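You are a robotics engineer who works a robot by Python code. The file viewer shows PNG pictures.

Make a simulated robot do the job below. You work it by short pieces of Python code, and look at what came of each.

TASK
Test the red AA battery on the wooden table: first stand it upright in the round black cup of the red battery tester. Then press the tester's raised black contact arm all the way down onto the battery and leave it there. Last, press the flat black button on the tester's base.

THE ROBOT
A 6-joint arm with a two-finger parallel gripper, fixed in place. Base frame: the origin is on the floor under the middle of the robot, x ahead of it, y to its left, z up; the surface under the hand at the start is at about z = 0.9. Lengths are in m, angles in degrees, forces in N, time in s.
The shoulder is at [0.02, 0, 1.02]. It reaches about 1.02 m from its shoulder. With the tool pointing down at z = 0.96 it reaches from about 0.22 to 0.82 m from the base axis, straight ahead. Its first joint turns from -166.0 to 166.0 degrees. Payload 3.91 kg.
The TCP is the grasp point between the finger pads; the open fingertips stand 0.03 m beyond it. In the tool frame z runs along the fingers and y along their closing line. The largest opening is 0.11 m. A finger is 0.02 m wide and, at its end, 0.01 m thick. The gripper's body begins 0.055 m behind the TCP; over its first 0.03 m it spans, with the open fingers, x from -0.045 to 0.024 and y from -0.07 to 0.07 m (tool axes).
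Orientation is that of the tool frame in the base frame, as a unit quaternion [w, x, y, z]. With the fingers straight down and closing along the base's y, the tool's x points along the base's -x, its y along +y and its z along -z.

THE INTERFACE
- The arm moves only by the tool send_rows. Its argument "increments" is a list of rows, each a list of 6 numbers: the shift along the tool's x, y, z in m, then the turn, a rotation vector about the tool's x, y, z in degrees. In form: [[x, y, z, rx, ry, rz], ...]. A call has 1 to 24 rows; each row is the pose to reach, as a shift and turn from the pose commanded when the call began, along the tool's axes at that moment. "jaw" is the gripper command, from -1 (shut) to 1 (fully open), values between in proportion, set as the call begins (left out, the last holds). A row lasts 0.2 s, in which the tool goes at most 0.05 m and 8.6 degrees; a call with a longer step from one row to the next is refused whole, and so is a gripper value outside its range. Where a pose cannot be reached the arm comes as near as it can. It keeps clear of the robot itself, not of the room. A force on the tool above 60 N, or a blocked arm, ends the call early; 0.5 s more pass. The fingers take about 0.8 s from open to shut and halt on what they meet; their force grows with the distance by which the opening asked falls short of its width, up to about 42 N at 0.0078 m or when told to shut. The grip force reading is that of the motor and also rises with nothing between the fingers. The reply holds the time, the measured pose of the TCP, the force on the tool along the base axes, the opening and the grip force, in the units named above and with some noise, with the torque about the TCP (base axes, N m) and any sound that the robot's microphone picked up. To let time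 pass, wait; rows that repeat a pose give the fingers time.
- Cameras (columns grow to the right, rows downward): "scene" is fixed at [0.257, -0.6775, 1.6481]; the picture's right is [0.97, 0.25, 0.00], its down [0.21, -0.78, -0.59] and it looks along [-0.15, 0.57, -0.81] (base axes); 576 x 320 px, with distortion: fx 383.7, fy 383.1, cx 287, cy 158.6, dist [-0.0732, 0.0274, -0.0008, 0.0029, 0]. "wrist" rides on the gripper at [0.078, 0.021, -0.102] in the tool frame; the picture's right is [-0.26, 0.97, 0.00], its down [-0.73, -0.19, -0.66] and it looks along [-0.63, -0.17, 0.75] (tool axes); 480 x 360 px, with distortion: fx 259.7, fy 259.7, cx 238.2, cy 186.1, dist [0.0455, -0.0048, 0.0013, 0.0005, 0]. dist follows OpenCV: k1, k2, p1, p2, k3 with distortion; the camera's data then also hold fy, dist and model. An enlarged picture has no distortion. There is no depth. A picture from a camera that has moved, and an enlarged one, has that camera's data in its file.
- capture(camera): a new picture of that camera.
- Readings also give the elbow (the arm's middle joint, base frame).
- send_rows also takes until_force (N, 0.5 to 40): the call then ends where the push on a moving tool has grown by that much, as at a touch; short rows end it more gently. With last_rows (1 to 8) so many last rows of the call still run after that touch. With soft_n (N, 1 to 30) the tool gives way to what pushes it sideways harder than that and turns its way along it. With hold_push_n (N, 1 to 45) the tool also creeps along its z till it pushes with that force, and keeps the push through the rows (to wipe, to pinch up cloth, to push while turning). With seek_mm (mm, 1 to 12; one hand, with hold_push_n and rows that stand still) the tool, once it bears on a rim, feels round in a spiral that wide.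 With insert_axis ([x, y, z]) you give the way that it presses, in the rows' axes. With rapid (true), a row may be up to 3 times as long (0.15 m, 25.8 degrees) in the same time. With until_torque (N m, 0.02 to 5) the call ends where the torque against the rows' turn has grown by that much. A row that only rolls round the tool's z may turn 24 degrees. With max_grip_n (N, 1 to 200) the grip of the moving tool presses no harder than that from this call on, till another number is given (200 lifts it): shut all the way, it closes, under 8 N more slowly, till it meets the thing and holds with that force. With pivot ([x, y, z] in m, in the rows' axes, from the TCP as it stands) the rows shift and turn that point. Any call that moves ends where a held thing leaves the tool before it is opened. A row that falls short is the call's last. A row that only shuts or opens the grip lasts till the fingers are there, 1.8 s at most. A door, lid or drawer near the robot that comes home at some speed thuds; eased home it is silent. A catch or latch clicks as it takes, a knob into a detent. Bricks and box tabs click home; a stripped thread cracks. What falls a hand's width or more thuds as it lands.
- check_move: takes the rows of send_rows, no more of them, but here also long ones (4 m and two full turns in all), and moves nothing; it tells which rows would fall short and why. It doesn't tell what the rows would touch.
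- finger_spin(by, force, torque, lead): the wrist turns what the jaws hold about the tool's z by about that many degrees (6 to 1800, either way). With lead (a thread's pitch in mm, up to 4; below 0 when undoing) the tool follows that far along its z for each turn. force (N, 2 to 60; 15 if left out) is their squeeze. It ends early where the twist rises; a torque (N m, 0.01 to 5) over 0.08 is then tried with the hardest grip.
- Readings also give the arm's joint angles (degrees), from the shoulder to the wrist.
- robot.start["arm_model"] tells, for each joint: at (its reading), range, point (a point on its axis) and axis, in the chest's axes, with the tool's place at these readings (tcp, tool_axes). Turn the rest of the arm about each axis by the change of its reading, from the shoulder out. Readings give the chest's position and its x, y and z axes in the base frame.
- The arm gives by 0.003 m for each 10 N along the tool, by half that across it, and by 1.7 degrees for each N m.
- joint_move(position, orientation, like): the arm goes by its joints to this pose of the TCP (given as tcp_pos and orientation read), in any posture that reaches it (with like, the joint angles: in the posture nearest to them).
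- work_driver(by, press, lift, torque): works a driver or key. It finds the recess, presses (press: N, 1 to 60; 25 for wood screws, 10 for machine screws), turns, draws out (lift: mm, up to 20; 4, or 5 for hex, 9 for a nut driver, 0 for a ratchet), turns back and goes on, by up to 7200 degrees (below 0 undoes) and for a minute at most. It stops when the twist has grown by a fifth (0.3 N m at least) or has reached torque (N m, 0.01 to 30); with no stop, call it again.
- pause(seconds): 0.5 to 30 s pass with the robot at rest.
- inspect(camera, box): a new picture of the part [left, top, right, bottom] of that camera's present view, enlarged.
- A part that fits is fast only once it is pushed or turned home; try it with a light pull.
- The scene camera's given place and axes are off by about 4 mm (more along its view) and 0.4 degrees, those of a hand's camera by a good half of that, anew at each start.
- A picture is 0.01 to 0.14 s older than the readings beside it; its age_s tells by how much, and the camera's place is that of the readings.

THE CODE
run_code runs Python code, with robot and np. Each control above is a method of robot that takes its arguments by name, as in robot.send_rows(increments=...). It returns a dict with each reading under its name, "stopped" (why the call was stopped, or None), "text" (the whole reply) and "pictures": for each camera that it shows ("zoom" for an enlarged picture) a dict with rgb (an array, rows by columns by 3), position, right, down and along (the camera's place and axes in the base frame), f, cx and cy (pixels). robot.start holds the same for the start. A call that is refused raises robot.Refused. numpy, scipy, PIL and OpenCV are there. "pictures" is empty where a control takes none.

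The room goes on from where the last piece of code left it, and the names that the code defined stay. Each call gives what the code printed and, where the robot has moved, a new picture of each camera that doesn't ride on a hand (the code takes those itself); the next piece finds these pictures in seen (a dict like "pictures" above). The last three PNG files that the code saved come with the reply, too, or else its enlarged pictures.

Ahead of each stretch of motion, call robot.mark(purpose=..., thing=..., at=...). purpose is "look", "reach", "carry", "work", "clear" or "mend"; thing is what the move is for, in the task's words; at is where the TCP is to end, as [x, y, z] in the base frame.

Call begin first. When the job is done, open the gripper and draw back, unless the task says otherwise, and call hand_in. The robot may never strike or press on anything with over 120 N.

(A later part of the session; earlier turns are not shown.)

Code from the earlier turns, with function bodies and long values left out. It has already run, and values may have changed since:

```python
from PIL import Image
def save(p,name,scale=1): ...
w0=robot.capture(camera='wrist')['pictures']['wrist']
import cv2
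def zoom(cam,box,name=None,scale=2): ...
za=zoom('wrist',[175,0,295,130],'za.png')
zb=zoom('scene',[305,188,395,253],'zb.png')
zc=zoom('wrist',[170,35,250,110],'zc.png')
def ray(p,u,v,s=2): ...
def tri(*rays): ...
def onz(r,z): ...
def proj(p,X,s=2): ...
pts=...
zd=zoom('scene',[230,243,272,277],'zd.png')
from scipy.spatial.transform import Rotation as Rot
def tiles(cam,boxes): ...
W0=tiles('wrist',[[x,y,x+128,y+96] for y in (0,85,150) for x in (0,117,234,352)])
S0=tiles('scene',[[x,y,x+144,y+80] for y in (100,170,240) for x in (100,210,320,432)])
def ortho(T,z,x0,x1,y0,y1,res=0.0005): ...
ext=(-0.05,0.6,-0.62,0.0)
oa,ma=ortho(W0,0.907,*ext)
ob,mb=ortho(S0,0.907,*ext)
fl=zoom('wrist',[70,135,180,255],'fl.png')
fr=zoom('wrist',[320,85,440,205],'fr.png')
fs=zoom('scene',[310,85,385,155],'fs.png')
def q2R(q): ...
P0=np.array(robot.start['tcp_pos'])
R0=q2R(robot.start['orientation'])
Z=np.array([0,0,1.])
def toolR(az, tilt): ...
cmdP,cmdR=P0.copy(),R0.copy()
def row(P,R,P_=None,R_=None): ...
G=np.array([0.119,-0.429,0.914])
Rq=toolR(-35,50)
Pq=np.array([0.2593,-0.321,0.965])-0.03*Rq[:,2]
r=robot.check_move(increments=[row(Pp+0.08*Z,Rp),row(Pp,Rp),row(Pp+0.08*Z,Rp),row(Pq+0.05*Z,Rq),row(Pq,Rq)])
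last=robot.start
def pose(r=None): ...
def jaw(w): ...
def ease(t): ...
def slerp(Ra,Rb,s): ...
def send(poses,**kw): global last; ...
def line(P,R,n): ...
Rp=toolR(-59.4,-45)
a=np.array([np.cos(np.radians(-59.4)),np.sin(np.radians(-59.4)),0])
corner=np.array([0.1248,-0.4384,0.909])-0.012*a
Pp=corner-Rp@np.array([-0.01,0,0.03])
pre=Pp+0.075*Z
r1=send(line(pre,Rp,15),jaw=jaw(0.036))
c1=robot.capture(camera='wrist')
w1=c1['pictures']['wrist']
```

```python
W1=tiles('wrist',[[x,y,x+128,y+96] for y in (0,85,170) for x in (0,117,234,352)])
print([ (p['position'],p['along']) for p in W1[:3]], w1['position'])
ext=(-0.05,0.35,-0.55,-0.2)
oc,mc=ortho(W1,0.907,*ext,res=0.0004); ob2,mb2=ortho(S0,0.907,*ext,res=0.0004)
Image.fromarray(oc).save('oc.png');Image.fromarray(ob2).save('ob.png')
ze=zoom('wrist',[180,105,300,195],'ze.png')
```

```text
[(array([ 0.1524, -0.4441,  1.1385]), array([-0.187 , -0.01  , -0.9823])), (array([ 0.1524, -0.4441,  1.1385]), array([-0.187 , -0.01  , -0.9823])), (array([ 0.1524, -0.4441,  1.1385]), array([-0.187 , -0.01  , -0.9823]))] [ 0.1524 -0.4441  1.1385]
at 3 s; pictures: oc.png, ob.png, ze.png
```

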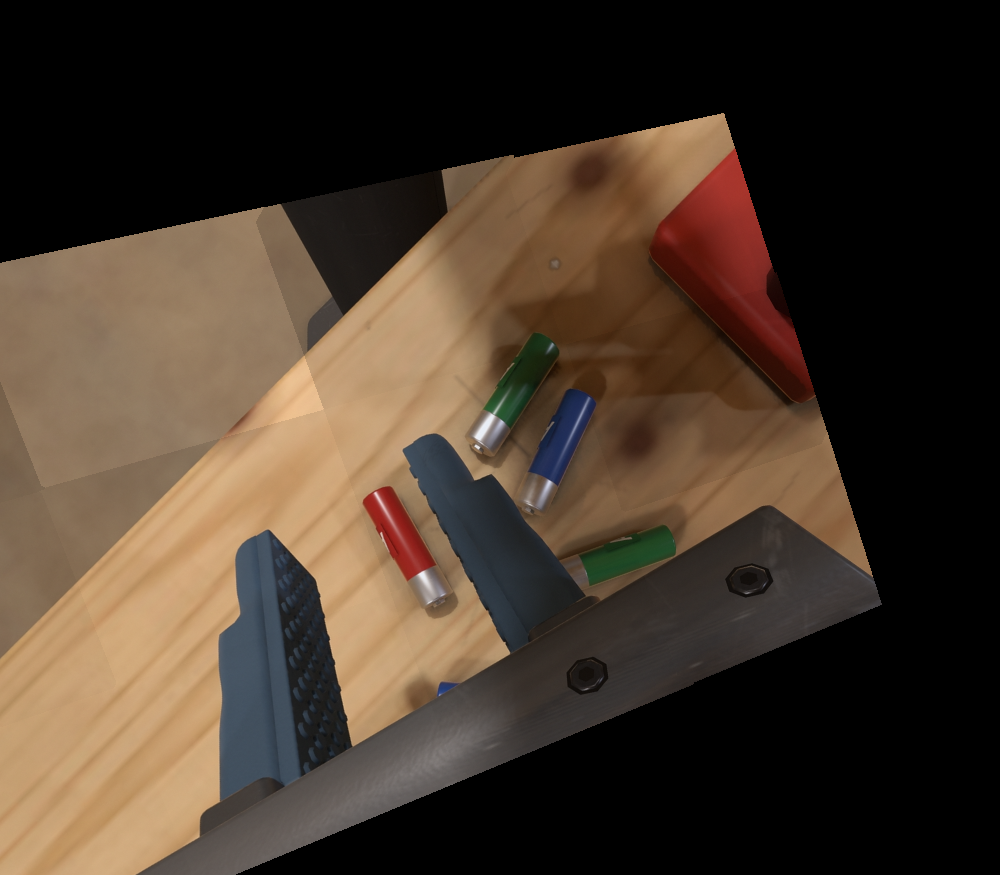

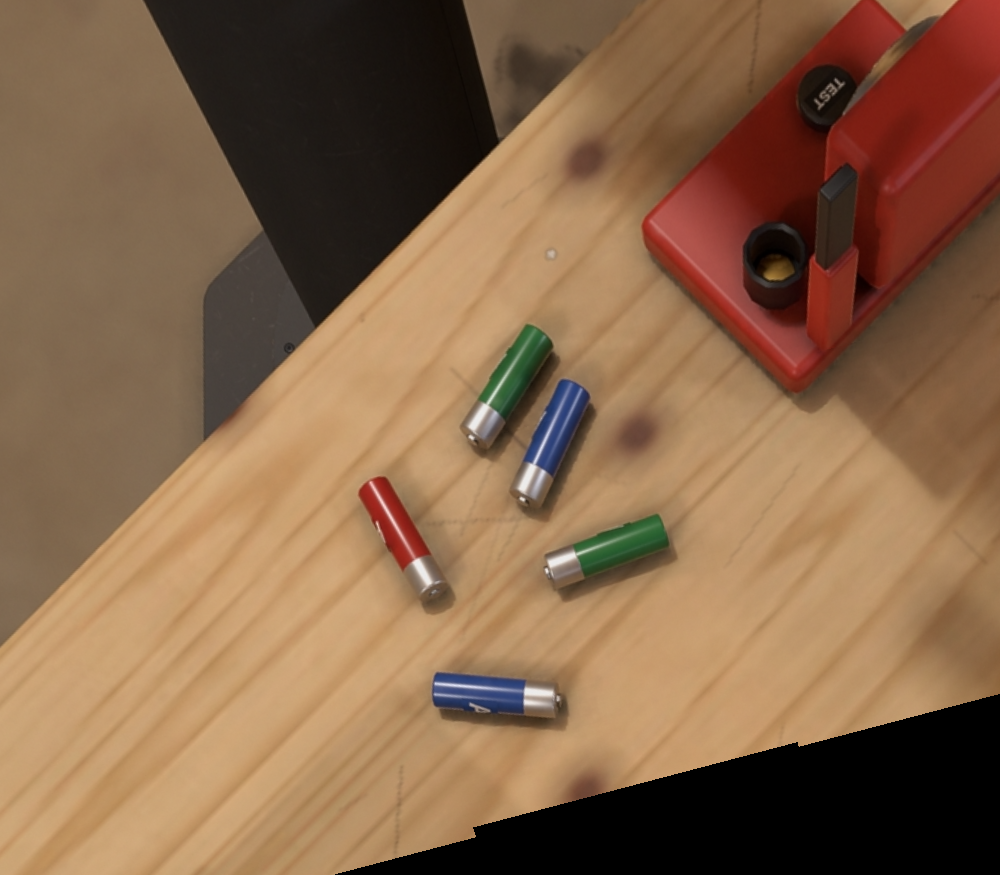

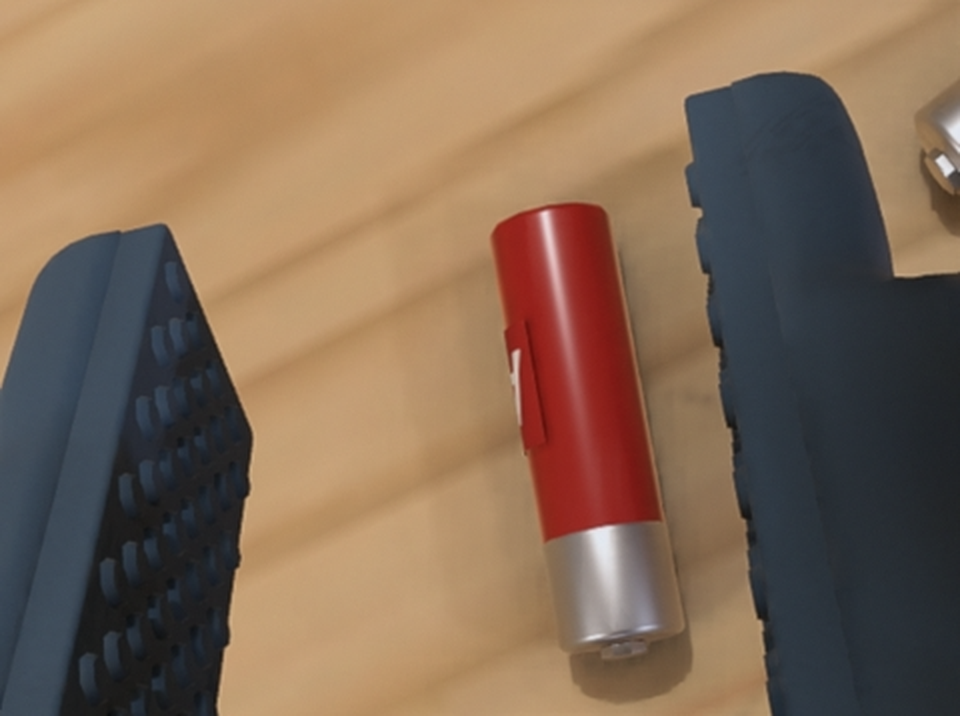

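```python
from scipy.optimize import least_squares
def camM(p):
    M=np.stack([p['right'],p['down'],p['along']],1).astype(float); U,_,Vt=np.linalg.svd(M); return U@Vt
OBS=[]  # name, cam kind, view id, pos, M, xy(normalised), sigma (rad)
def add(name,kind,vid,p,u,v,s=2,sig=None):
    o,d=ray(p,u,v,s); M=camM(p); c=M.T@d
    OBS.append((name,kind,vid,o,M,c[:2]/c[2],sig or 2.5/(p['f']*s)))
def addX(name,kind,vid,p,X,sigm):
    o=np.array(p['position'],float);M=camM(p);c=M.T@(X-o)
    OBS.append((name,kind,vid,o,M,c[:2]/c[2],sigm/c[2]))
def hp(im):
    g=np.log(im[...,1].astype(np.float32)+5); return cv2.GaussianBlur(g,(0,0),1.5)-cv2.GaussianBlur(g,(0,0),14)
def match(Ta,Tb,x,y,h=0.012,z=0.907,srch=0.008,res=0.00025):
    A,ma=ortho(Ta,z,x-h,x+h,y-h,y+h,res);B,mb=ortho(Tb,z,x-h-srch,x+h+srch,y-h-srch,y+h+srch,res)
    c=cv2.matchTemplate(hp(B),hp(A),cv2.TM_CCOEFF_NORMED);_,mx,_,l=cv2.minMaxLoc(c)
    return np.array([x-srch+l[0]*res,y+srch-l[1]*res,z]),mx
o1=lambda u,v:(-0.05+u*0.0005,-v*0.0005)
o2=lambda u,v:(-0.05+u*0.0004,-0.2-v*0.0004)
tp={'t_black':(o1(865,356),'0'),'t_red':(o1(910,391),'0'),'t_green':(o1(1061,716),'0'),'t_k1':(o1(941,774),'0'),'t_k2':(o1(509,746),'01'),'t_s1':(o1(1215,467),'0'),
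't_s2':(o1(603,450),'0'),'t_s3':(o1(850,190),'0'),'t_s4':(o1(630,800),'0'),'t_white':(o2(551,254),'1'),'t_k3':(o2(585,160),'1'),'t_dot':(o2(362,319),'1'),'t_s5':(o2(452,372),'1')}
for k,((x,y),vs) in tp.items():
    addX(k,'s','S',S0[0],np.array([x,y,0.907]),0.0003)
    for v in vs:
        T={'0':W0,'1':W1}[v]
        X,mx=match(S0,T,x,y,h=0.005 if k=='t_dot' else (0.008 if k in('t_s5','t_k3') else 0.012))
        print(k,v,X[:2]-[x,y],round(mx,2))
        if mx>0.6: addX(k,'w','W'+v,T[0],X,0.0006 if '_k' in k else 0.0003)
for k in ('button','cup','armtop'):
    add(k,'s','S',zb,*pts[k][0]);add(k,'w','W0',za,*pts[k][1])
add('nub','s','S',zd,615,523,sig=0.0007);add('nub','w','W1',ze,625,651,sig=0.002)
# finger corners, in the tool frame
camT_p=R0.T@(np.array(w0['position'])-P0); camT_M=R0.T@camM(w0); print(camT_p,camT_M)
FO=[]
def addF(p,u,v,sx,y):
    o,d=ray(p,u,v);c=camM(p).T@d;FO.append((sx,y,c[:2]/c[2],2.5/(2*p['f'])))
addF(fl,571,74,1,-0.0551);addF(fl,662,216,-1,-0.0551);addF(fr,229,89,1,0.0551);addF(fr,235,291,-1,0.0551)
addF(ze,164,223,1,-0.0181);addF(ze,253,430,-1,-0.0181);addF(ze,685,97,1,0.0181)
def solve(verbose=True):
    names=sorted({o[0] for o in OBS if sum(q[0]==o[0] for q in OBS)>1}); vids=sorted({o[2] for o in OBS if o[1]=='w'})
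    X0=[tri(*[(o[3],(o[4]@np.r_[o[5],1])/np.linalg.norm(np.r_[o[5],1])) for o in OBS if o[0]==n])[0] for n in names]
    nv=len(vids)
    def f(x):
        s,w,zt,fg=x[:6],x[6:12],x[12],x[13:16];V=x[16:16+6*nv].reshape(-1,6);X=x[16+6*nv:].reshape(-1,3)
        r=list(s[:3]/[0.003,0.003,0.005])+list(s[3:]/np.radians(0.3))+list(w[:3]/[0.0015,0.0015,0.0025])+list(w[3:]/np.radians(0.2))+list(fg/[0.0007,0.0005,0.0007])
        r+=list((V/([0.0002]*3+[0.0008]*3)).ravel())
        for n,kind,vid,o,M,xy,sg in OBS:
            if n not in names: continue
            e=s if kind=='s' else w+V[vids.index(vid)]
            c=Rot.from_rotvec(e[3:]).as_matrix().T@(M.T@(X[names.index(n)]-o)-e[:3]); r+=list((c[:2]/c[2]-xy)/sg)
        for i,n in enumerate(names):
            if n.startswith('t_'): r.append((X[i,2]-zt)/0.0001)
        for sx,y,xy,sg in FO:
            Q=np.array([sx*(0.01+fg[0]),y+np.sign(y)*fg[1],0.03+fg[2]])
            c=Rot.from_rotvec(w[3:]).as_matrix().T@(camT_M.T@(Q-camT_p)-w[:3]); r+=list((c[:2]/c[2]-xy)/sg)
        for Xw,o,M,xy,sg in SK:
            c=Rot.from_rotvec(s[3:]).as_matrix().T@(M.T@(Xw-o)-s[:3]); r+=list((c[:2]/c[2]-xy)/sg)
        return np.array(r)
    x0=np.r_[np.zeros(12),0.907,np.zeros(3+6*nv),np.ravel(X0)]
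    S=least_squares(f,x0,x_scale=0.001,loss='soft_l1',f_scale=2); x=S.x; sd=np.sqrt(np.diag(np.linalg.inv(S.jac.T@S.jac)))
    X=dict(zip(names,x[16+6*nv:].reshape(-1,3)));SD=dict(zip(names,sd[16+6*nv:].reshape(-1,3)))
    if verbose:
        print('cost',S.cost,len(S.fun)-len(x),'scene',x[:3],np.degrees(x[3:6]),'wrist',x[6:9],np.degrees(x[9:12]),'table',x[12],sd[12],'fing',x[13:16])
        for n in names:
            if not n.startswith('t_'): print(n,X[n],SD[n])
    return x[:6],x[6:12],x[12],X
SK=[]
es,ew,zt,X=solve()
def fix(p,kind):
    e=es if kind=='s' else ew; M=camM(p); M2=M@Rot.from_rotvec(e[3:]).as_matrix(); q=dict(p)
    q['position']=np.array(p['position'])+M@e[:3]; q['right'],q['down'],q['along']=M2.T; return q
for p,k,A,B in ((zd,'s',(614,514),(518,108)),(ze,'w',(623,637),(549,224))):
    pp=onz(ray(fix(p,k),*A),zt+0.007);pm=onz(ray(fix(p,k),*B),zt+0.007)
    print(pp,pm,np.linalg.norm(pp-pm),np.degrees(np.arctan2(*(pp-pm)[1::-1])))
print('dia',np.linalg.norm(onz(ray(fix(ze,'w'),543,542),zt+0.007)-onz(ray(fix(ze,'w'),665,521),zt+0.007)))
for x in (0.01,-0.01): print(proj(fix(fs,'s'),P0+R0@np.array([x,-0.055,0.03])),proj(fix(fs,'s'),P0+R0@np.array([x,-0.062,0.03])))
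```

```text
t_black 0 [-0.0005 -0.0028] 1.0
t_red 0 [-0.0008 -0.0025] 1.0
t_green 0 [-0.0023 -0.0007] 0.97
t_k1 0 [-0.002  -0.0002] 0.96
t_k2 0 [0.001  0.0005] 0.87
t_k2 1 [ 0.0003 -0.003 ] 0.93
t_s1 0 [-0.0025 -0.0025] 0.95
t_s2 0 [-0.0003 -0.005 ] 0.74
t_s3 0 [-0.0005 -0.0037] 0.91
t_s4 0 [-0.0005  0.0003] 0.96
t_white 1 [ 0.0015 -0.004 ] 0.68
t_k3 1 [ 0.001  -0.0062] 0.87
t_dot 1 [ 0.0025 -0.0035] 0.83
t_s5 1 [ 0.0018 -0.003 ] 0.86
[ 0.0771  0.0221 -0.1009] [[-0.2582 -0.7289 -0.634 ]
 [ 0.9661 -0.1946 -0.1698]
 [ 0.0004 -0.6564  0.7545]]
cost 30.101427685637123 45 scene [-0.0002  0.0012  0.0021] [-0.2764  0.0307 -0.0203] wrist [-0.0003  0.0018 -0.0001] [ 0.064  -0.0576 -0.235 ] table 0.9036456284996801 0.001486232759709378 fing [-0.0004  0.0008 -0.0002]
armtop [ 0.2815 -0.3439  1.0293] [0.0008 0.0007 0.0013]
button [ 0.2815 -0.2568  0.9295] [0.0009 0.0009 0.0018]
cup [ 0.2606 -0.3236  0.9411] [0.0008 0.0007 0.0017]
nub [ 0.1263 -0.4426  0.9109] [0.0006 0.0007 0.0027]
[ 0.126  -0.4416  0.9106] [ 0.1018 -0.4008  0.9106] 0.04742515767278424 -59.35796915153112
[ 0.1253 -0.4412  0.9106] [ 0.1015 -0.4004  0.9106] 0.0472877947358804 -59.825061963002256
dia 0.013752854947233061
[480.8404 519.0878] [472.8299 552.7786]
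[605.9726 544.4251] [598.8312 578.4848]
at 3 s; pictures: none, as the robot has not moved
```

```python
R1c=camM(w1)@camT_M.T
P1,R1=pose(r1)
print(Rot.from_matrix(R1.T@R1c).as_rotvec(degrees=True),Rot.from_matrix(Rp.T@R1c).as_rotvec(degrees=True))
print(R1c.T@(np.array(w1['position'])-P1), camT_p)
am=robot.start['arm_model']
def fk(r):
    q=np.array(r['joint angles'])-np.array(am['at']);P=np.array(am['tcp']);R=np.array(am['tool_axes']).T
    for i in range(6,-1,-1):
        Ri=Rot.from_rotvec(np.radians(q[i])*np.array(am['axis'][i])).as_matrix();c=np.array(am['point'][i])
        P=c+Ri@(P-c);R=Ri@R
    return P+np.array(r['chest position']),R
print(fk(robot.start)[0],P0,np.array(w0['position'])-R0@[0.078,0.021,-0.102])
print(fk(r1)[0],P1,np.array(w1['position'])-R1c@[0.078,0.021,-0.102],pre)
print(c1.keys(), r1['orientation'], r1['tcp_pos'])
print(robot.capture(camera='wrist')['pictures']['wrist']['position'])
```

```text
[-0.08    0.1155 -0.1004] [-0.0989  0.0961 -0.2185]
[ 0.0787  0.0202 -0.1017] [ 0.0771  0.0221 -0.1009]
[ 0.2503 -0.2704  1.2438] [ 0.2494 -0.2712  1.2433] [ 0.2503 -0.2701  1.2422]
[ 0.127  -0.4402  1.0125] [ 0.1271 -0.44    1.0109] [ 0.126  -0.4398  1.0112] [ 0.1259 -0.4402  1.0123]
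dict_keys(['stopped', 'text', 'taken', 'pictures']) [-0.332, 0.457, 0.803, 0.19] [0.1271, -0.44, 1.0109]
[ 0.1524 -0.4441  1.1385]
at 3 s; pictures: none, as the robot has not moved
```

```python
camT_p=np.array([0.078,0.021,-0.1017])
def campose(p=None):
    p=robot.capture(camera='wrist')['pictures']['wrist'] if p is None else p
    R=camM(p)@camT_M.T; return np.array(p['position'])-R@camT_p,R
es,ew,zt,X=solve()
P0c,_=campose(w0)
for x in (0.0096,-0.0096): print(proj(fix(fs,'s'),P0c+R0@np.array([x,-0.055,0.03])),proj(fix(fs,'s'),P0c+R0@np.array([x,-0.063,0.03])))
E=[]
for p,k,A,B in ((zd,'s',(614,514),(518,108)),(ze,'w',(623,637),(549,224))):
    pp=onz(ray(fix(p,k),*A),zt+0.007);pm=onz(ray(fix(p,k),*B),zt+0.007);E.append((pp,pm))
    print(pp,pm,np.linalg.norm(pp-pm),np.degrees(np.arctan2(*(pp-pm)[1::-1])))
for k,(a_,b_) in pts.items():
    print(k,*tri(ray(fix(zb,'s'),*a_),ray(fix(za,'w'),*b_)))
```

```text
cost 30.044688826030267 45 scene [0.0005 0.0012 0.0019] [-0.2907  0.0645 -0.0425] wrist [0.0009 0.0017 0.0008] [ 0.0428 -0.0337 -0.2318] table 0.9016768952128997 0.0014900382594430675 fing [-0.0004  0.0008 -0.0002]
armtop [ 0.2828 -0.343   1.0277] [0.0008 0.0007 0.0013]
button [ 0.2829 -0.2557  0.9276] [0.0009 0.0009 0.0018]
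cup [ 0.2619 -0.3227  0.9392] [0.0008 0.0007 0.0017]
nub [ 0.1272 -0.4421  0.9092] [0.0006 0.0007 0.0027]
[483.0788 517.4609] [473.9565 555.9004]
[602.8905 541.7651] [594.7178 580.6073]
[ 0.1269 -0.4411  0.9087] [ 0.1027 -0.4002  0.9087] 0.047543839674969814 -59.3597017973275
[ 0.1262 -0.4407  0.9087] [ 0.1024 -0.3997  0.9087] 0.047449133848969476 -59.82805198456998
blackspot [ 0.385  -0.1803  0.9011] [np.float64(2.5659461863297685e-05), np.float64(2.5659461863203525e-05)]
redspot [ 0.4078 -0.1974  0.9012] [np.float64(0.00021991673542320767), np.float64(0.00021991673542332544)]
knot [ 0.198  -0.3382  1.0318] [np.float64(0.0010925568589262421), np.float64(0.0010925568589261558)]
button [ 0.2829 -0.2557  0.9277] [np.float64(0.00010167159073813474), np.float64(0.00010167159073804978)]
cup [ 0.262  -0.3227  0.9393] [np.float64(3.779892768336202e-05), np.float64(3.779892768333876e-05)]
armtop [ 0.2829 -0.343   1.0278] [np.float64(0.0003795689170977118), np.float64(0.00037956891709769075)]
posttop_front_left [ 0.2753 -0.346   0.9829] [np.float64(0.0007023118982638197), np.float64(0.0007023118982637317)]
base_fl [ 0.2115 -0.2994  0.9178] [np.float64(0.0002640190726416782), np.float64(0.0002640190726417013)]
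base_fr [ 0.2983 -0.2126  0.9171] [np.float64(0.000667152642539672), np.float64(0.0006671526425395387)]
base_bl [ 0.2706 -0.3588  0.918 ] [np.float64(0.00011413684957741842), np.float64(0.00011413684957749454)]
tower_bl [ 0.302  -0.3264  0.9924] [np.float64(0.0008274774725504676), np.float64(0.0008274774725505587)]
tower_br [ 0.3573 -0.2716  0.9914] [np.float64(0.00018612888004144605), np.float64(0.00018612888004155737)]
tower_fr [ 0.3372 -0.2517  0.9918] [np.float64(0.00012768078955468893), np.float64(0.00012768078955472664)]
at 3 s; pictures: none, as the robot has not moved
```

```python
print('brass',tri(ray(fix(zb,'s'),408,408),ray(fix(zc,'w'),441,164)))
cmdP,cmdR=campose(w1)
def send(poses,**kw):
    global last,cmdP,cmdR
    last=robot.send_rows(increments=[row(P,R,cmdP,cmdR) for P,R in poses],**kw)
    print(last['text'])
    Pm,Rm=campose()
    print('cam-based',Pm,'err',Pm-poses[-1][0],Rot.from_matrix(Rm@poses[-1][1].T).as_rotvec(degrees=True))
    if last['stopped']: cmdP,cmdR=Pm,Rm
    else: cmdP,cmdR=poses[-1]
    return last
def line(P,R,n,e=ease):
    return [(cmdP+(P-cmdP)*e(i/n),slerp(cmdR,R,e(i/n))) for i in range(1,n+1)]
az=-59.7;Rp=toolR(az,-45);a=np.array([np.cos(np.radians(az)),np.sin(np.radians(az)),0])
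corner=np.array([0.1263,-0.4408,0.9025])-0.0125*a
Pp=corner-Rp@np.array([-0.01,0,0.03]);print(Pp)
robot.mark(purpose='reach',thing='red AA battery',at=[float(v) for v in Pp])
r2=send(line(Pp+0.007*Z,Rp,6))
w2=robot.capture(camera='wrist')['pictures']['wrist']; save(w2,'w2.png',2)
W2=tiles('wrist',[[x,y,x+128,y+96] for y in (0,85,170) for x in (0,117,234,352)])
zf=zoom('wrist',[150,75,330,210],'zf.png')
```

```text
brass (array([ 0.2624, -0.3226,  0.926 ]), [np.float64(1.2790199601870515e-05), np.float64(1.2790199601948064e-05)])
[ 0.1271 -0.4422  0.9308]
time: 5.1
tcp_pos: [0.1283, -0.4417, 0.9369]
orientation: [-0.333, 0.461, 0.801, 0.187]
ft_force: [-0.2, 0.9, -0.3]
wrist_torque: [0.02, -0.01, 0.0]
grip_width: 0.0362
grip_force: 0.1
joint angles: [72.2, 46.1, 0.0, 78.3, -9.2, 99.7, -10.2]
elbow: [0.1068, -0.2677, 1.3342]
joints allow a turn about the tool's z of: [180.0, -160.0]
chest position: [-0.0004, -0.0002, 1.0211]
chest axes: [[1.0, 0.0, 0.0], [0.0, 1.0, 0.0], [0.0, 0.0, 1.0]]
cam-based [ 0.128  -0.4429  0.9369] err [ 0.0009 -0.0007 -0.0009] [-0.2742  0.3061 -0.0237]
at 5 s; pictures: scene, w2.png, zf.png
```

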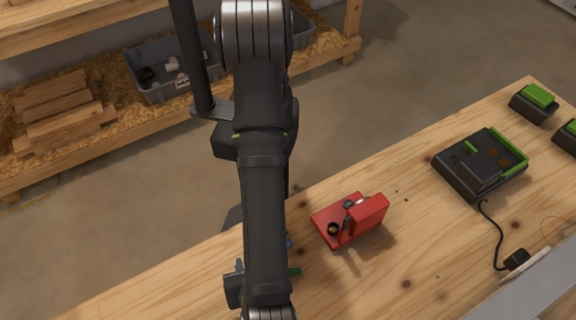

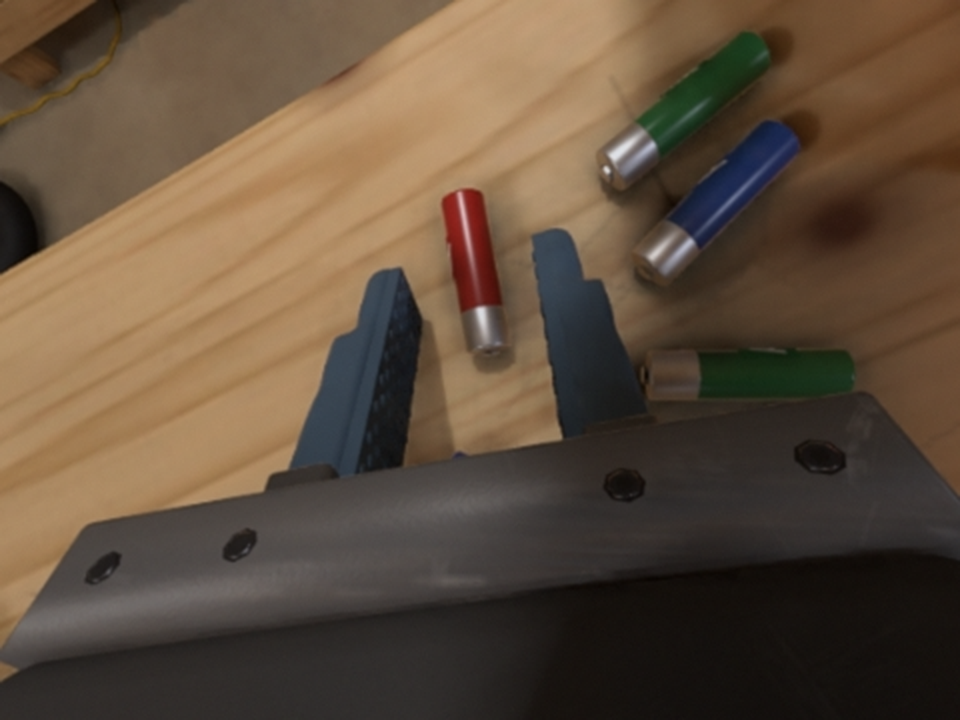

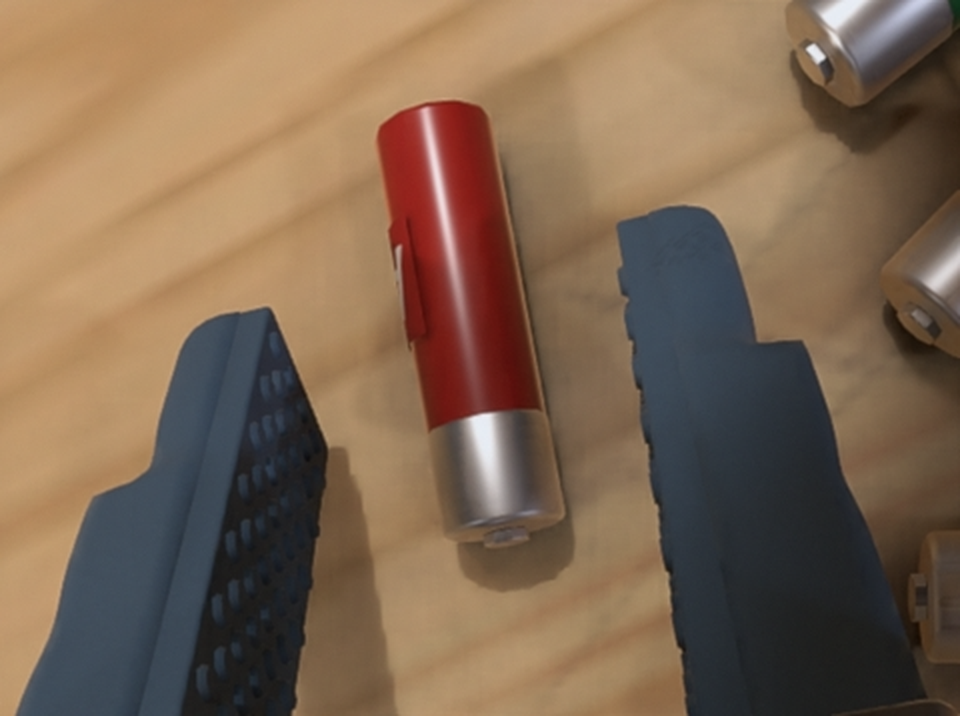

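```python
for k in ('t_k2','t_s5'):
    (x,y),_=tp[k]
    Xm,mx=match(S0,W2,x,y,h=0.008 if k=='t_s5' else 0.012)
    print(k,Xm[:2]-[x,y],mx)
    if mx>0.6: addX(k,'w','W2',W2[0],Xm,0.0006 if '_k' in k else 0.0003)
add('nub','w','W2',zf,506,538,sig=0.002)
add('nubg','s','S',zd,906,40,sig=0.0007);add('nubg','w','W1',ze,941,173,sig=0.002);add('nubg','w','W2',zf,813,63,sig=0.002)
add('nubb','s','S',zd,1022,289,sig=0.0007);add('nubb','w','W2',zf,918,326,sig=0.002)
add('nubg2','s','S',zd,1035,556,sig=0.0007);add('nubg2','w','W2',zf,913,599,sig=0.002)
es,ew,zt,X=solve()
Pm,Rm=campose(w2)
for p,k,A,B in ((zd,'s',(614,514),(518,108)),(ze,'w',(623,637),(549,224)),(zf,'w',(505,526),(432,123))):
    pp=onz(ray(fix(p,k),*A),zt+0.007);pm=onz(ray(fix(p,k),*B),zt+0.007)
    print(pp,pm,np.linalg.norm(pp-pm),np.degrees(np.arctan2(*(pp-pm)[1::-1])),Rm.T@(pp-Pm),Rm.T@(pm-Pm))
print('corner',Pm+Rm@[-0.01,0,0.03])
```

```text
t_k2 [ 0.0003 -0.005 ] 0.8539758920669556
t_s5 [ 0.0028 -0.0055] 0.9040096998214722
cost 33.88775560008688 56 scene [ 0.0002  0.001  -0.0011] [-0.3346  0.1182 -0.0027] wrist [0.0009 0.0015 0.0007] [-0.0778 -0.0222 -0.1813] table 0.8999091937462164 0.0012254243449885919 fing [-0.0004  0.0008 -0.0003]
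armtop [ 0.2837 -0.3433  1.0266] [0.0007 0.0006 0.0012]
button [ 0.2839 -0.2556  0.926 ] [0.0008 0.0008 0.0017]
cup [ 0.2628 -0.3229  0.9377] [0.0007 0.0007 0.0016]
nub [ 0.1274 -0.443   0.9079] [0.0005 0.0005 0.0022]
nubb [ 0.1625 -0.4066  0.9071] [0.0004 0.0011 0.0036]
nubg [ 0.142  -0.3812  0.9053] [0.0005 0.0015 0.0038]
nubg2 [ 0.1717 -0.4349  0.907 ] [0.0004 0.0006 0.0023]
[ 0.1269 -0.4417  0.9069] [ 0.1026 -0.4006  0.9069] 0.047790244421665816 -59.42306492550153 [-0.02   -0.0001  0.0223] [ 0.0138 -0.0004  0.0561]
[ 0.1261 -0.441   0.9069] [ 0.1021 -0.3996  0.9069] 0.04781380880367569 -59.8685788745947 [-0.0193 -0.0005  0.0231] [ 0.0146 -0.0004  0.0569]
[ 0.1268 -0.442   0.9069] [ 0.1026 -0.4002  0.9069] 0.04833852090862816 -59.98538726974116 [-0.0202 -0.0004  0.0222] [ 0.0141 -0.0002  0.0563]
corner [ 0.1208 -0.4308  0.9086]
at 5 s; pictures: none, as the robot has not moved
```

```python
Pg=cmdP+np.array([0,0,-0.0073])
robot.mark(purpose='reach',thing='red AA battery',at=[float(v) for v in Pg])
r3=send(line(Pg,cmdR,2,e=lambda t:t),until_force=5)
r4=send([(cmdP,cmdR)],jaw=-1,max_grip_n=25)
w3=robot.capture(camera='wrist')['pictures']['wrist']; save(w3,'w3.png',2)
zg=zoom('wrist',[150,75,330,210],'zg.png')
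```

```text
time: 5.8
tcp_pos: [0.1281, -0.4436, 0.929]
orientation: [-0.333, 0.461, 0.801, 0.187]
ft_force: [0.3, 0.6, 0.0]
wrist_torque: [-0.02, 0.01, 0.02]
grip_width: 0.0362
grip_force: 0.1
joint angles: [72.2, 46.7, 0.0, 78.5, -9.2, 98.9, -10.1]
elbow: [0.1077, -0.2679, 1.3338]
joints allow a turn about the tool's z of: [180.0, -160.0]
chest position: [-0.0004, -0.0002, 1.0211]
chest axes: [[1.0, 0.0, 0.0], [0.0, 1.0, 0.0], [0.0, 0.0, 1.0]]
cam-based [ 0.1282 -0.4434  0.9302] err [ 0.0011 -0.0011 -0.0003] [-0.2178  0.3259  0.0968]
time: 7.4
tcp_pos: [0.1281, -0.4436, 0.9289]
orientation: [-0.333, 0.461, 0.801, 0.187]
ft_force: [0.2, -0.8, -0.6]
mean force: [-0.06, -0.02, -0.01]
wrist_torque: [-0.04, -0.03, 0.01]
grip_width: 0.0118
grip_force: 24.2
joint angles: [72.2, 46.7, 0.0, 78.5, -9.2, 98.9, -10.1]
elbow: [0.1077, -0.2679, 1.3338]
joints allow a turn about the tool's z of: [180.0, -160.0]
chest position: [-0.0004, -0.0002, 1.0211]
chest axes: [[1.0, 0.0, 0.0], [0.0, 1.0, 0.0], [0.0, 0.0, 1.0]]
cam-based [ 0.1281 -0.4433  0.9301] err [ 0.001  -0.0011 -0.0004] [-0.2431  0.3156  0.0964]
at 7 s; pictures: scene, w3.png, zg.png
```

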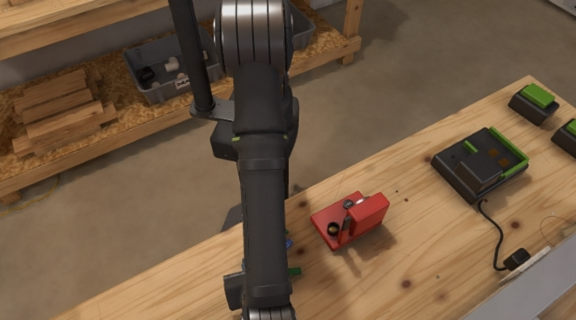

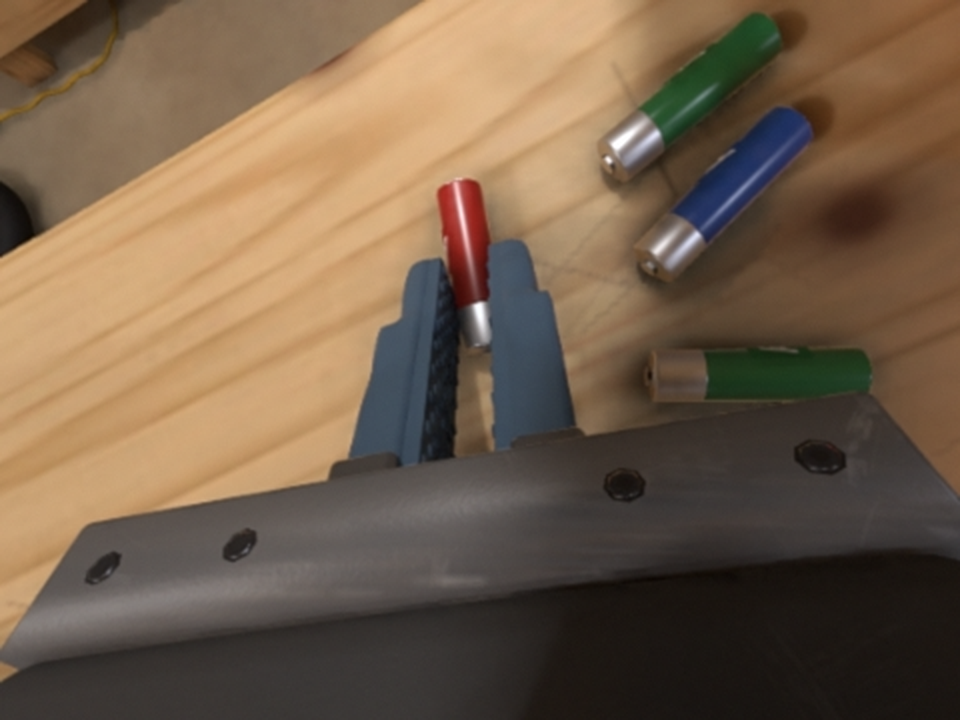

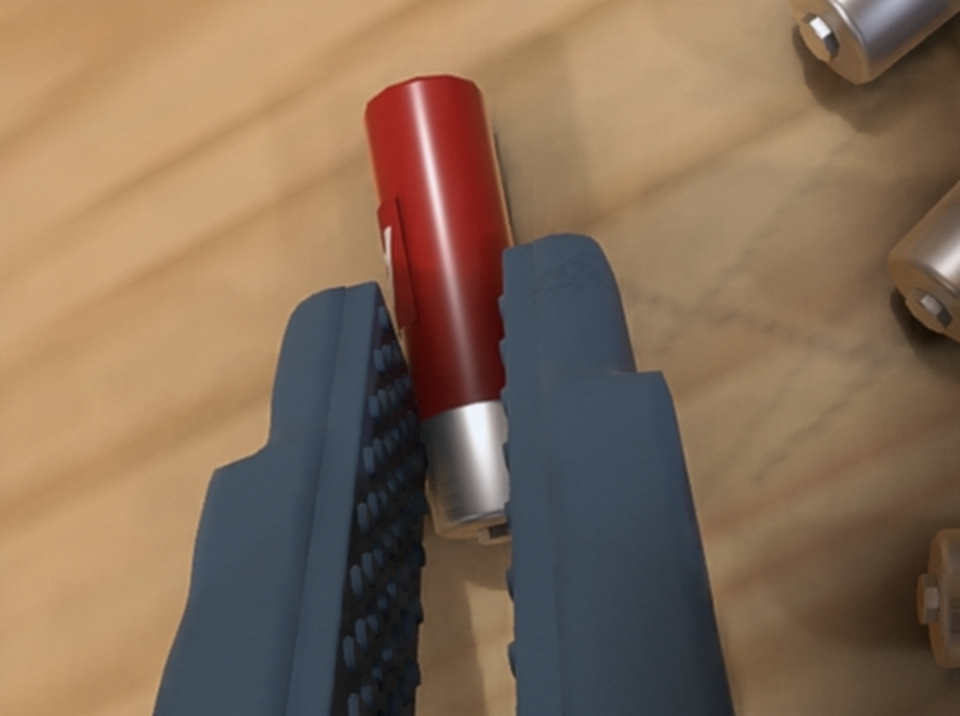

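```python
Pm,Rm=campose(w3)
pp=onz(ray(fix(zg,'w'),499,521),zt+0.007);pm=onz(ray(fix(zg,'w'),423,98),zt+0.007)
bp,bm=Rm.T@(pp-Pm),Rm.T@(pm-Pm);print(bp,bm,np.linalg.norm(bp-bm))
def fkq(q): return fk({'joint angles':q,'chest position':[-0.0004,-0.0002,1.0211]})
idx=[0,1,3,4,5,6]
def ik(P,R,q0):
    def f(x):
        q=np.zeros(7);q[idx]=x;p,r=fkq(q)
        return np.r_[(p-P)*5,Rot.from_matrix(r.T@R).as_rotvec()]
    S=least_squares(f,np.array(q0)[idx]);q=np.zeros(7);q[idx]=S.x;return q
cup=X['cup']
def bez(Ps,t):
    Ps=[np.array(p,float) for p in Ps]
    while len(Ps)>1: Ps=[p*(1-t)+q*t for p,q in zip(Ps,Ps[1:])]
    return Ps[0]
gT=bp+(bm-bp)*0.25
def carry(azq,n=24,tilt=45):
    Rq=toolR(azq,tilt); Pq=cup+0.012*Z-Rq@bm
    g0=cmdP+cmdR@gT; g1=Pq+Rq@gT; nn=-np.array([np.cos(np.radians(azq)),np.sin(np.radians(azq)),0])
    out=[]
    for i in range(1,n+1):
        t=i/n; s=ease(t)*0.6+0.4*t
        g=bez([g0,g0+0.13*Z,g1+0.05*Z+0.03*nn,g1],s)
        k=np.clip((t-0.08)/0.84,0,1);k=0.5*k+0.5*ease(k)
        R=toolR(az+(azq-az)*k,-45+(45+tilt)*k); out.append((g-R@gT,R))
    return out
for azq in (-25,-35,-45,-53):
    q=r4['joint angles'];print(azq)
    path=carry(azq)
    for i,(P,R) in enumerate(path+[(path[-1][0]-0.025*Z,path[-1][1])]):
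        q=ik(P,R,q)
        if i>=11 and i%2 or i==24: print(i,np.round(q,0),P+R@bm)
```

```text
[-0.0155 -0.      0.0173] [0.0189 0.0002 0.0516] 0.04865011789985844
-25
11 [ 67.  11.   0. 104.  -0.  65. -25.] [ 0.1624 -0.3545  0.9885]
13 [ 66.   5.   0. 111.   6.  55. -31.] [ 0.1865 -0.3415  0.9873]
15 [ 66.   1.   0. 117.  16.  45. -42.] [ 0.2101 -0.331   0.9818]
17 [ 67.  -1.   0. 123.  31.  37. -59.] [ 0.231  -0.3242  0.9738]
19 [ 69.   0.   0. 127.  51.  33. -81.] [ 0.2474 -0.3215  0.9647]
21 [  71.    3.    0.  129.   69.   33. -101.] [ 0.2585 -0.3219  0.9562]
23 [  70.    4.    0.  130.   71.   32. -104.] [ 0.2628 -0.3229  0.9497]
24 [  70.    8.    0.  131.   80.   31. -114.] [ 0.2628 -0.3229  0.9247]
-35
11 [ 67.  10.   0. 104.  -0.  65. -19.] [ 0.165  -0.3513  0.9885]
13 [ 65.   4.   0. 111.   5.  54. -23.] [ 0.1891 -0.3379  0.9873]
15 [ 64.  -0.   0. 118.  12.  43. -30.] [ 0.2124 -0.3275  0.9818]
17 [ 64.  -2.   0. 124.  24.  32. -43.] [ 0.2328 -0.3214  0.9738]
19 [ 64.  -2.   0. 129.  46.  24. -65.] [ 0.2484 -0.3198  0.9647]
21 [ 66.  -0.   0. 132.  71.  22. -92.] [ 0.2588 -0.3213  0.9562]
23 [ 65.   1.   0. 132.  75.  21. -97.] [ 0.2628 -0.3229  0.9497]
24 [  65.    6.    0.  134.   90.   21. -112.] [ 0.2628 -0.3229  0.9247]
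-45
11 [ 66.  10.   0. 104.  -0.  65. -14.] [ 0.168  -0.3483  0.9885]
13 [ 64.   4.   0. 112.   3.  54. -15.] [ 0.1921 -0.3346  0.9873]
15 [ 61.  -1.   0. 119.   7.  41. -17.] [ 0.2152 -0.3244  0.9818]
17 [ 60.  -3.   0. 125.  14.  29. -23.] [ 0.2349 -0.319   0.9738]
19 [ 59.  -3.   0. 130.  29.  17. -38.] [ 0.2497 -0.3182  0.9647]
21 [ 59.  -2.   0. 133.  66.  11. -76.] [ 0.2593 -0.3208  0.9562]
23 [ 59.  -0.   0. 134.  76.  10. -85.] [ 0.2628 -0.3229  0.9497]
24 [  59.    4.    0.  135.  109.   10. -119.] [ 0.2628 -0.3229  0.9247]
-53
11 [ 66.  10.   0. 104.  -0.  65. -10.] [ 0.1706 -0.3462  0.9885]
13 [ 63.   4.   0. 112.   2.  54.  -8.] [ 0.1949 -0.3324  0.9873]
15 [ 59.  -1.   0. 119.   3.  41.  -6.] [ 0.2178 -0.3223  0.9818]
17 [ 56.  -4.   0. 125.   3.  27.  -4.] [ 0.2369 -0.3173  0.9738]
19 [ 54.  -4.   0. 130.   2.  14.  -2.] [ 0.2509 -0.3172  0.9647]
21 [ 53.  -2.   0. 134.   3.   4.  -3.] [ 0.2597 -0.3205  0.9562]
23 [ 53.  -1.   0. 134.   1.   2.  -1.] [ 0.2628 -0.3229  0.9497]
24 [ 53.   4.   0. 135.  -0.  -4.   0.] [ 0.2628 -0.3229  0.9247]
at 7 s; pictures: none, as the robot has not moved
```

```python
path=carry(-25,n=22)
robot.mark(purpose='carry',thing='red AA battery',at=[float(v) for v in path[-1][0]-0.025*Z])
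r5=send(path)
w4=robot.capture(camera='wrist')['pictures']['wrist']; save(w4,'w4.png',2)
zh=zoom('wrist',[130,20,350,185],'zh.png')
zi=zoom('scene',[295,183,385,248],'zi.png')
```

```text
time: 12.1
tcp_pos: [0.2434, -0.3122, 0.9991]
orientation: [0.374, 0.2, 0.902, -0.083]
ft_force: [-0.2, -0.2, -1.2]
wrist_torque: [0.0, -0.02, 0.0]
grip_width: 0.0118
grip_force: 24.0
joint angles: [70.0, 3.9, 0.0, 129.7, 71.5, 31.8, -103.7]
elbow: [0.0198, 0.0013, 1.444]
joints allow a turn about the tool's z of: [270.0, -70.0]
chest position: [-0.0004, -0.0002, 1.0211]
chest axes: [[1.0, 0.0, 0.0], [0.0, 1.0, 0.0], [0.0, 0.0, 1.0]]
cam-based [ 0.2435 -0.3133  0.9987] err [ 0.0017 -0.     -0.001 ] [0.1965 0.1234 0.0793]
at 12 s; pictures: scene, w4.png, zh.png, zi.png
```

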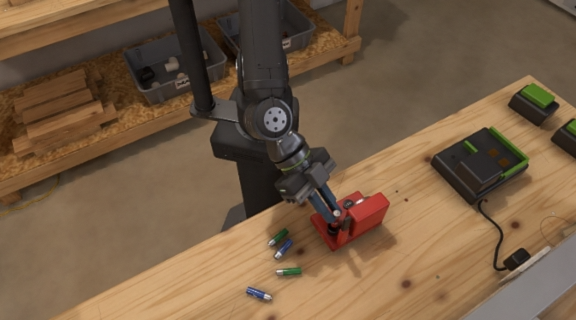

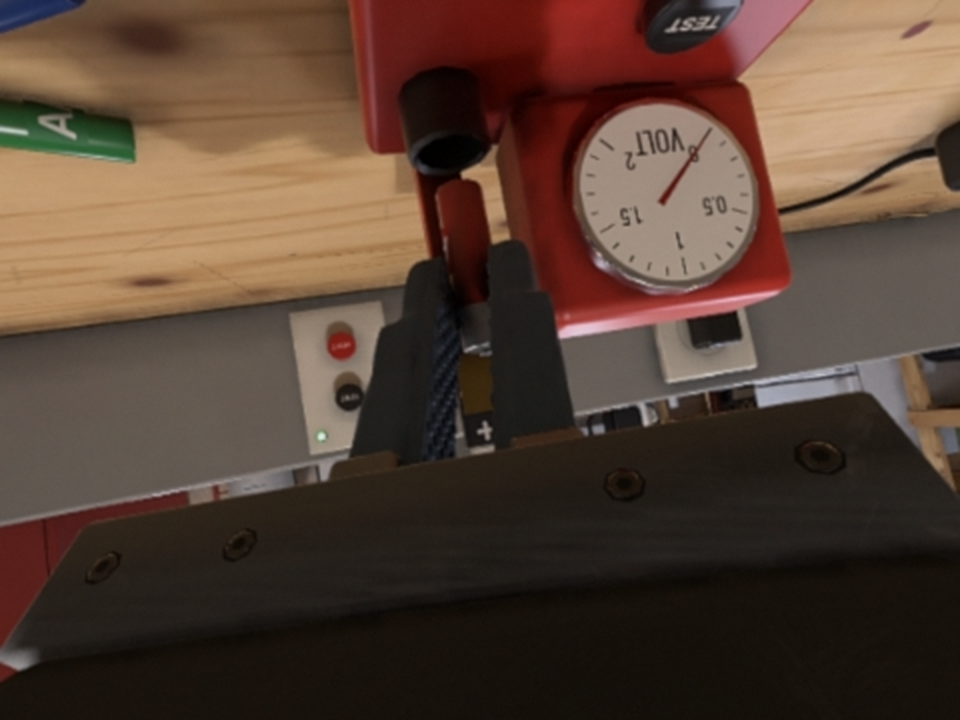

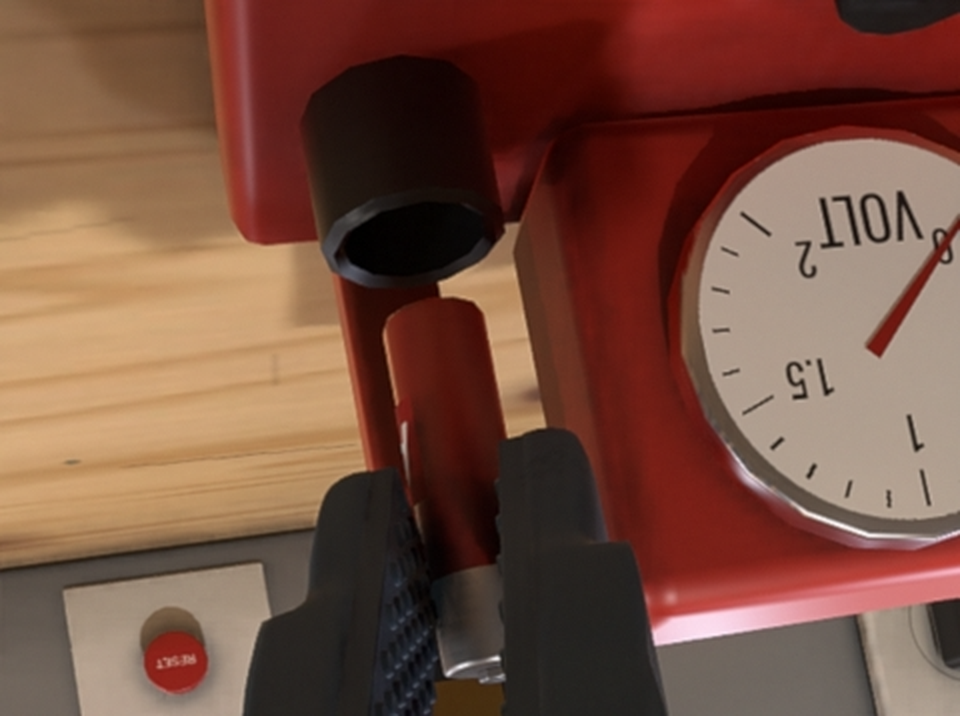

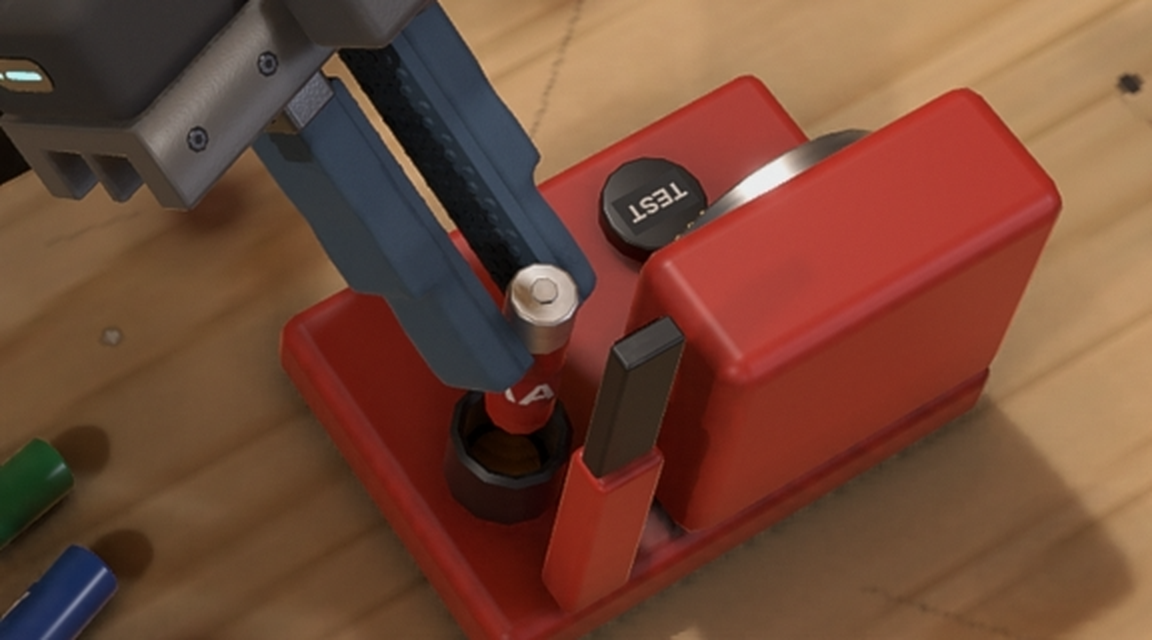

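```python
add('cup','w','W4',zh,412,237,sig=0.002)
add('button','w','W4',w4,693,23,sig=0.005)
add('t_red','w','W4',w4,917,30,sig=0.003)
add('nubtop','s','S4',zi,544,290,sig=0.0005);add('nubtop','w','W4',zh,494,680,sig=0.003)
es,ew,zt,X=solve()
zj=zoom('scene',[318,203,354,241]); zk=zoom('wrist',[180,25,280,125])
Pm,Rm=campose(w4)
print('bat',Pm+Rm@bp,Pm+Rm@bm)
def circ(im,p,c,r,col,ax=Z,s=2):
    e1=np.cross(ax,[1,0.1,0]);e1/=np.linalg.norm(e1);e2=np.cross(ax,e1)
    for t in np.linspace(0,2*np.pi,36,endpoint=False):
        u=proj(p,c+r*(np.cos(t)*e1+np.sin(t)*e2),s);cv2.circle(im,(int(round(u[0])),int(round(u[1]))),1,col,-1)
def big(p,s=2,g=0.7): return cv2.resize((255*(np.asarray(p['rgb'])/255.)**g).astype(np.uint8),None,fx=s,fy=s,interpolation=cv2.INTER_CUBIC)
for p,k,nm in ((zj,'s','zj.png'),(zk,'w','zk.png')):
    im=big(p);q=fix(p,k)
    circ(im,q,X['cup'],0.012,(0,255,0));circ(im,q,X['cup'],0.0095,(0,255,0))
    circ(im,q,Pm+Rm@bm,0.007,(0,255,255));circ(im,q,Pm+Rm@bp,0.007,(0,255,255))
    Image.fromarray(im).save(nm)
```

```text
cost 34.701023727770064 63 scene [ 0.0001  0.0011 -0.0012] [-0.3263  0.1184 -0.0287] wrist [0.0009 0.0015 0.0004] [-0.0898 -0.0249 -0.2071] table 0.9004231167876644 0.0006379137886780729 fing [-0.0004  0.0008 -0.0004]
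armtop [ 0.2836 -0.3434  1.0269] [0.0006 0.0005 0.001 ]
button [ 0.2838 -0.2561  0.9276] [0.0007 0.0005 0.0008]
cup [ 0.2629 -0.3228  0.9377] [0.0005 0.0004 0.0005]
nub [ 0.1275 -0.4431  0.9082] [0.0005 0.0005 0.0022]
nubb [ 0.1626 -0.4067  0.9075] [0.0004 0.0011 0.0035]
nubg [ 0.142  -0.3813  0.9057] [0.0005 0.0014 0.0037]
nubg2 [ 0.1718 -0.4349  0.9074] [0.0004 0.0006 0.0022]
nubtop [ 0.2633 -0.3229  0.9996] [0.0006 0.0005 0.0006]
bat [ 0.2644 -0.3231  0.9973] [ 0.2644 -0.3227  0.9487]
at 12 s; pictures: zj.png, zk.png
```

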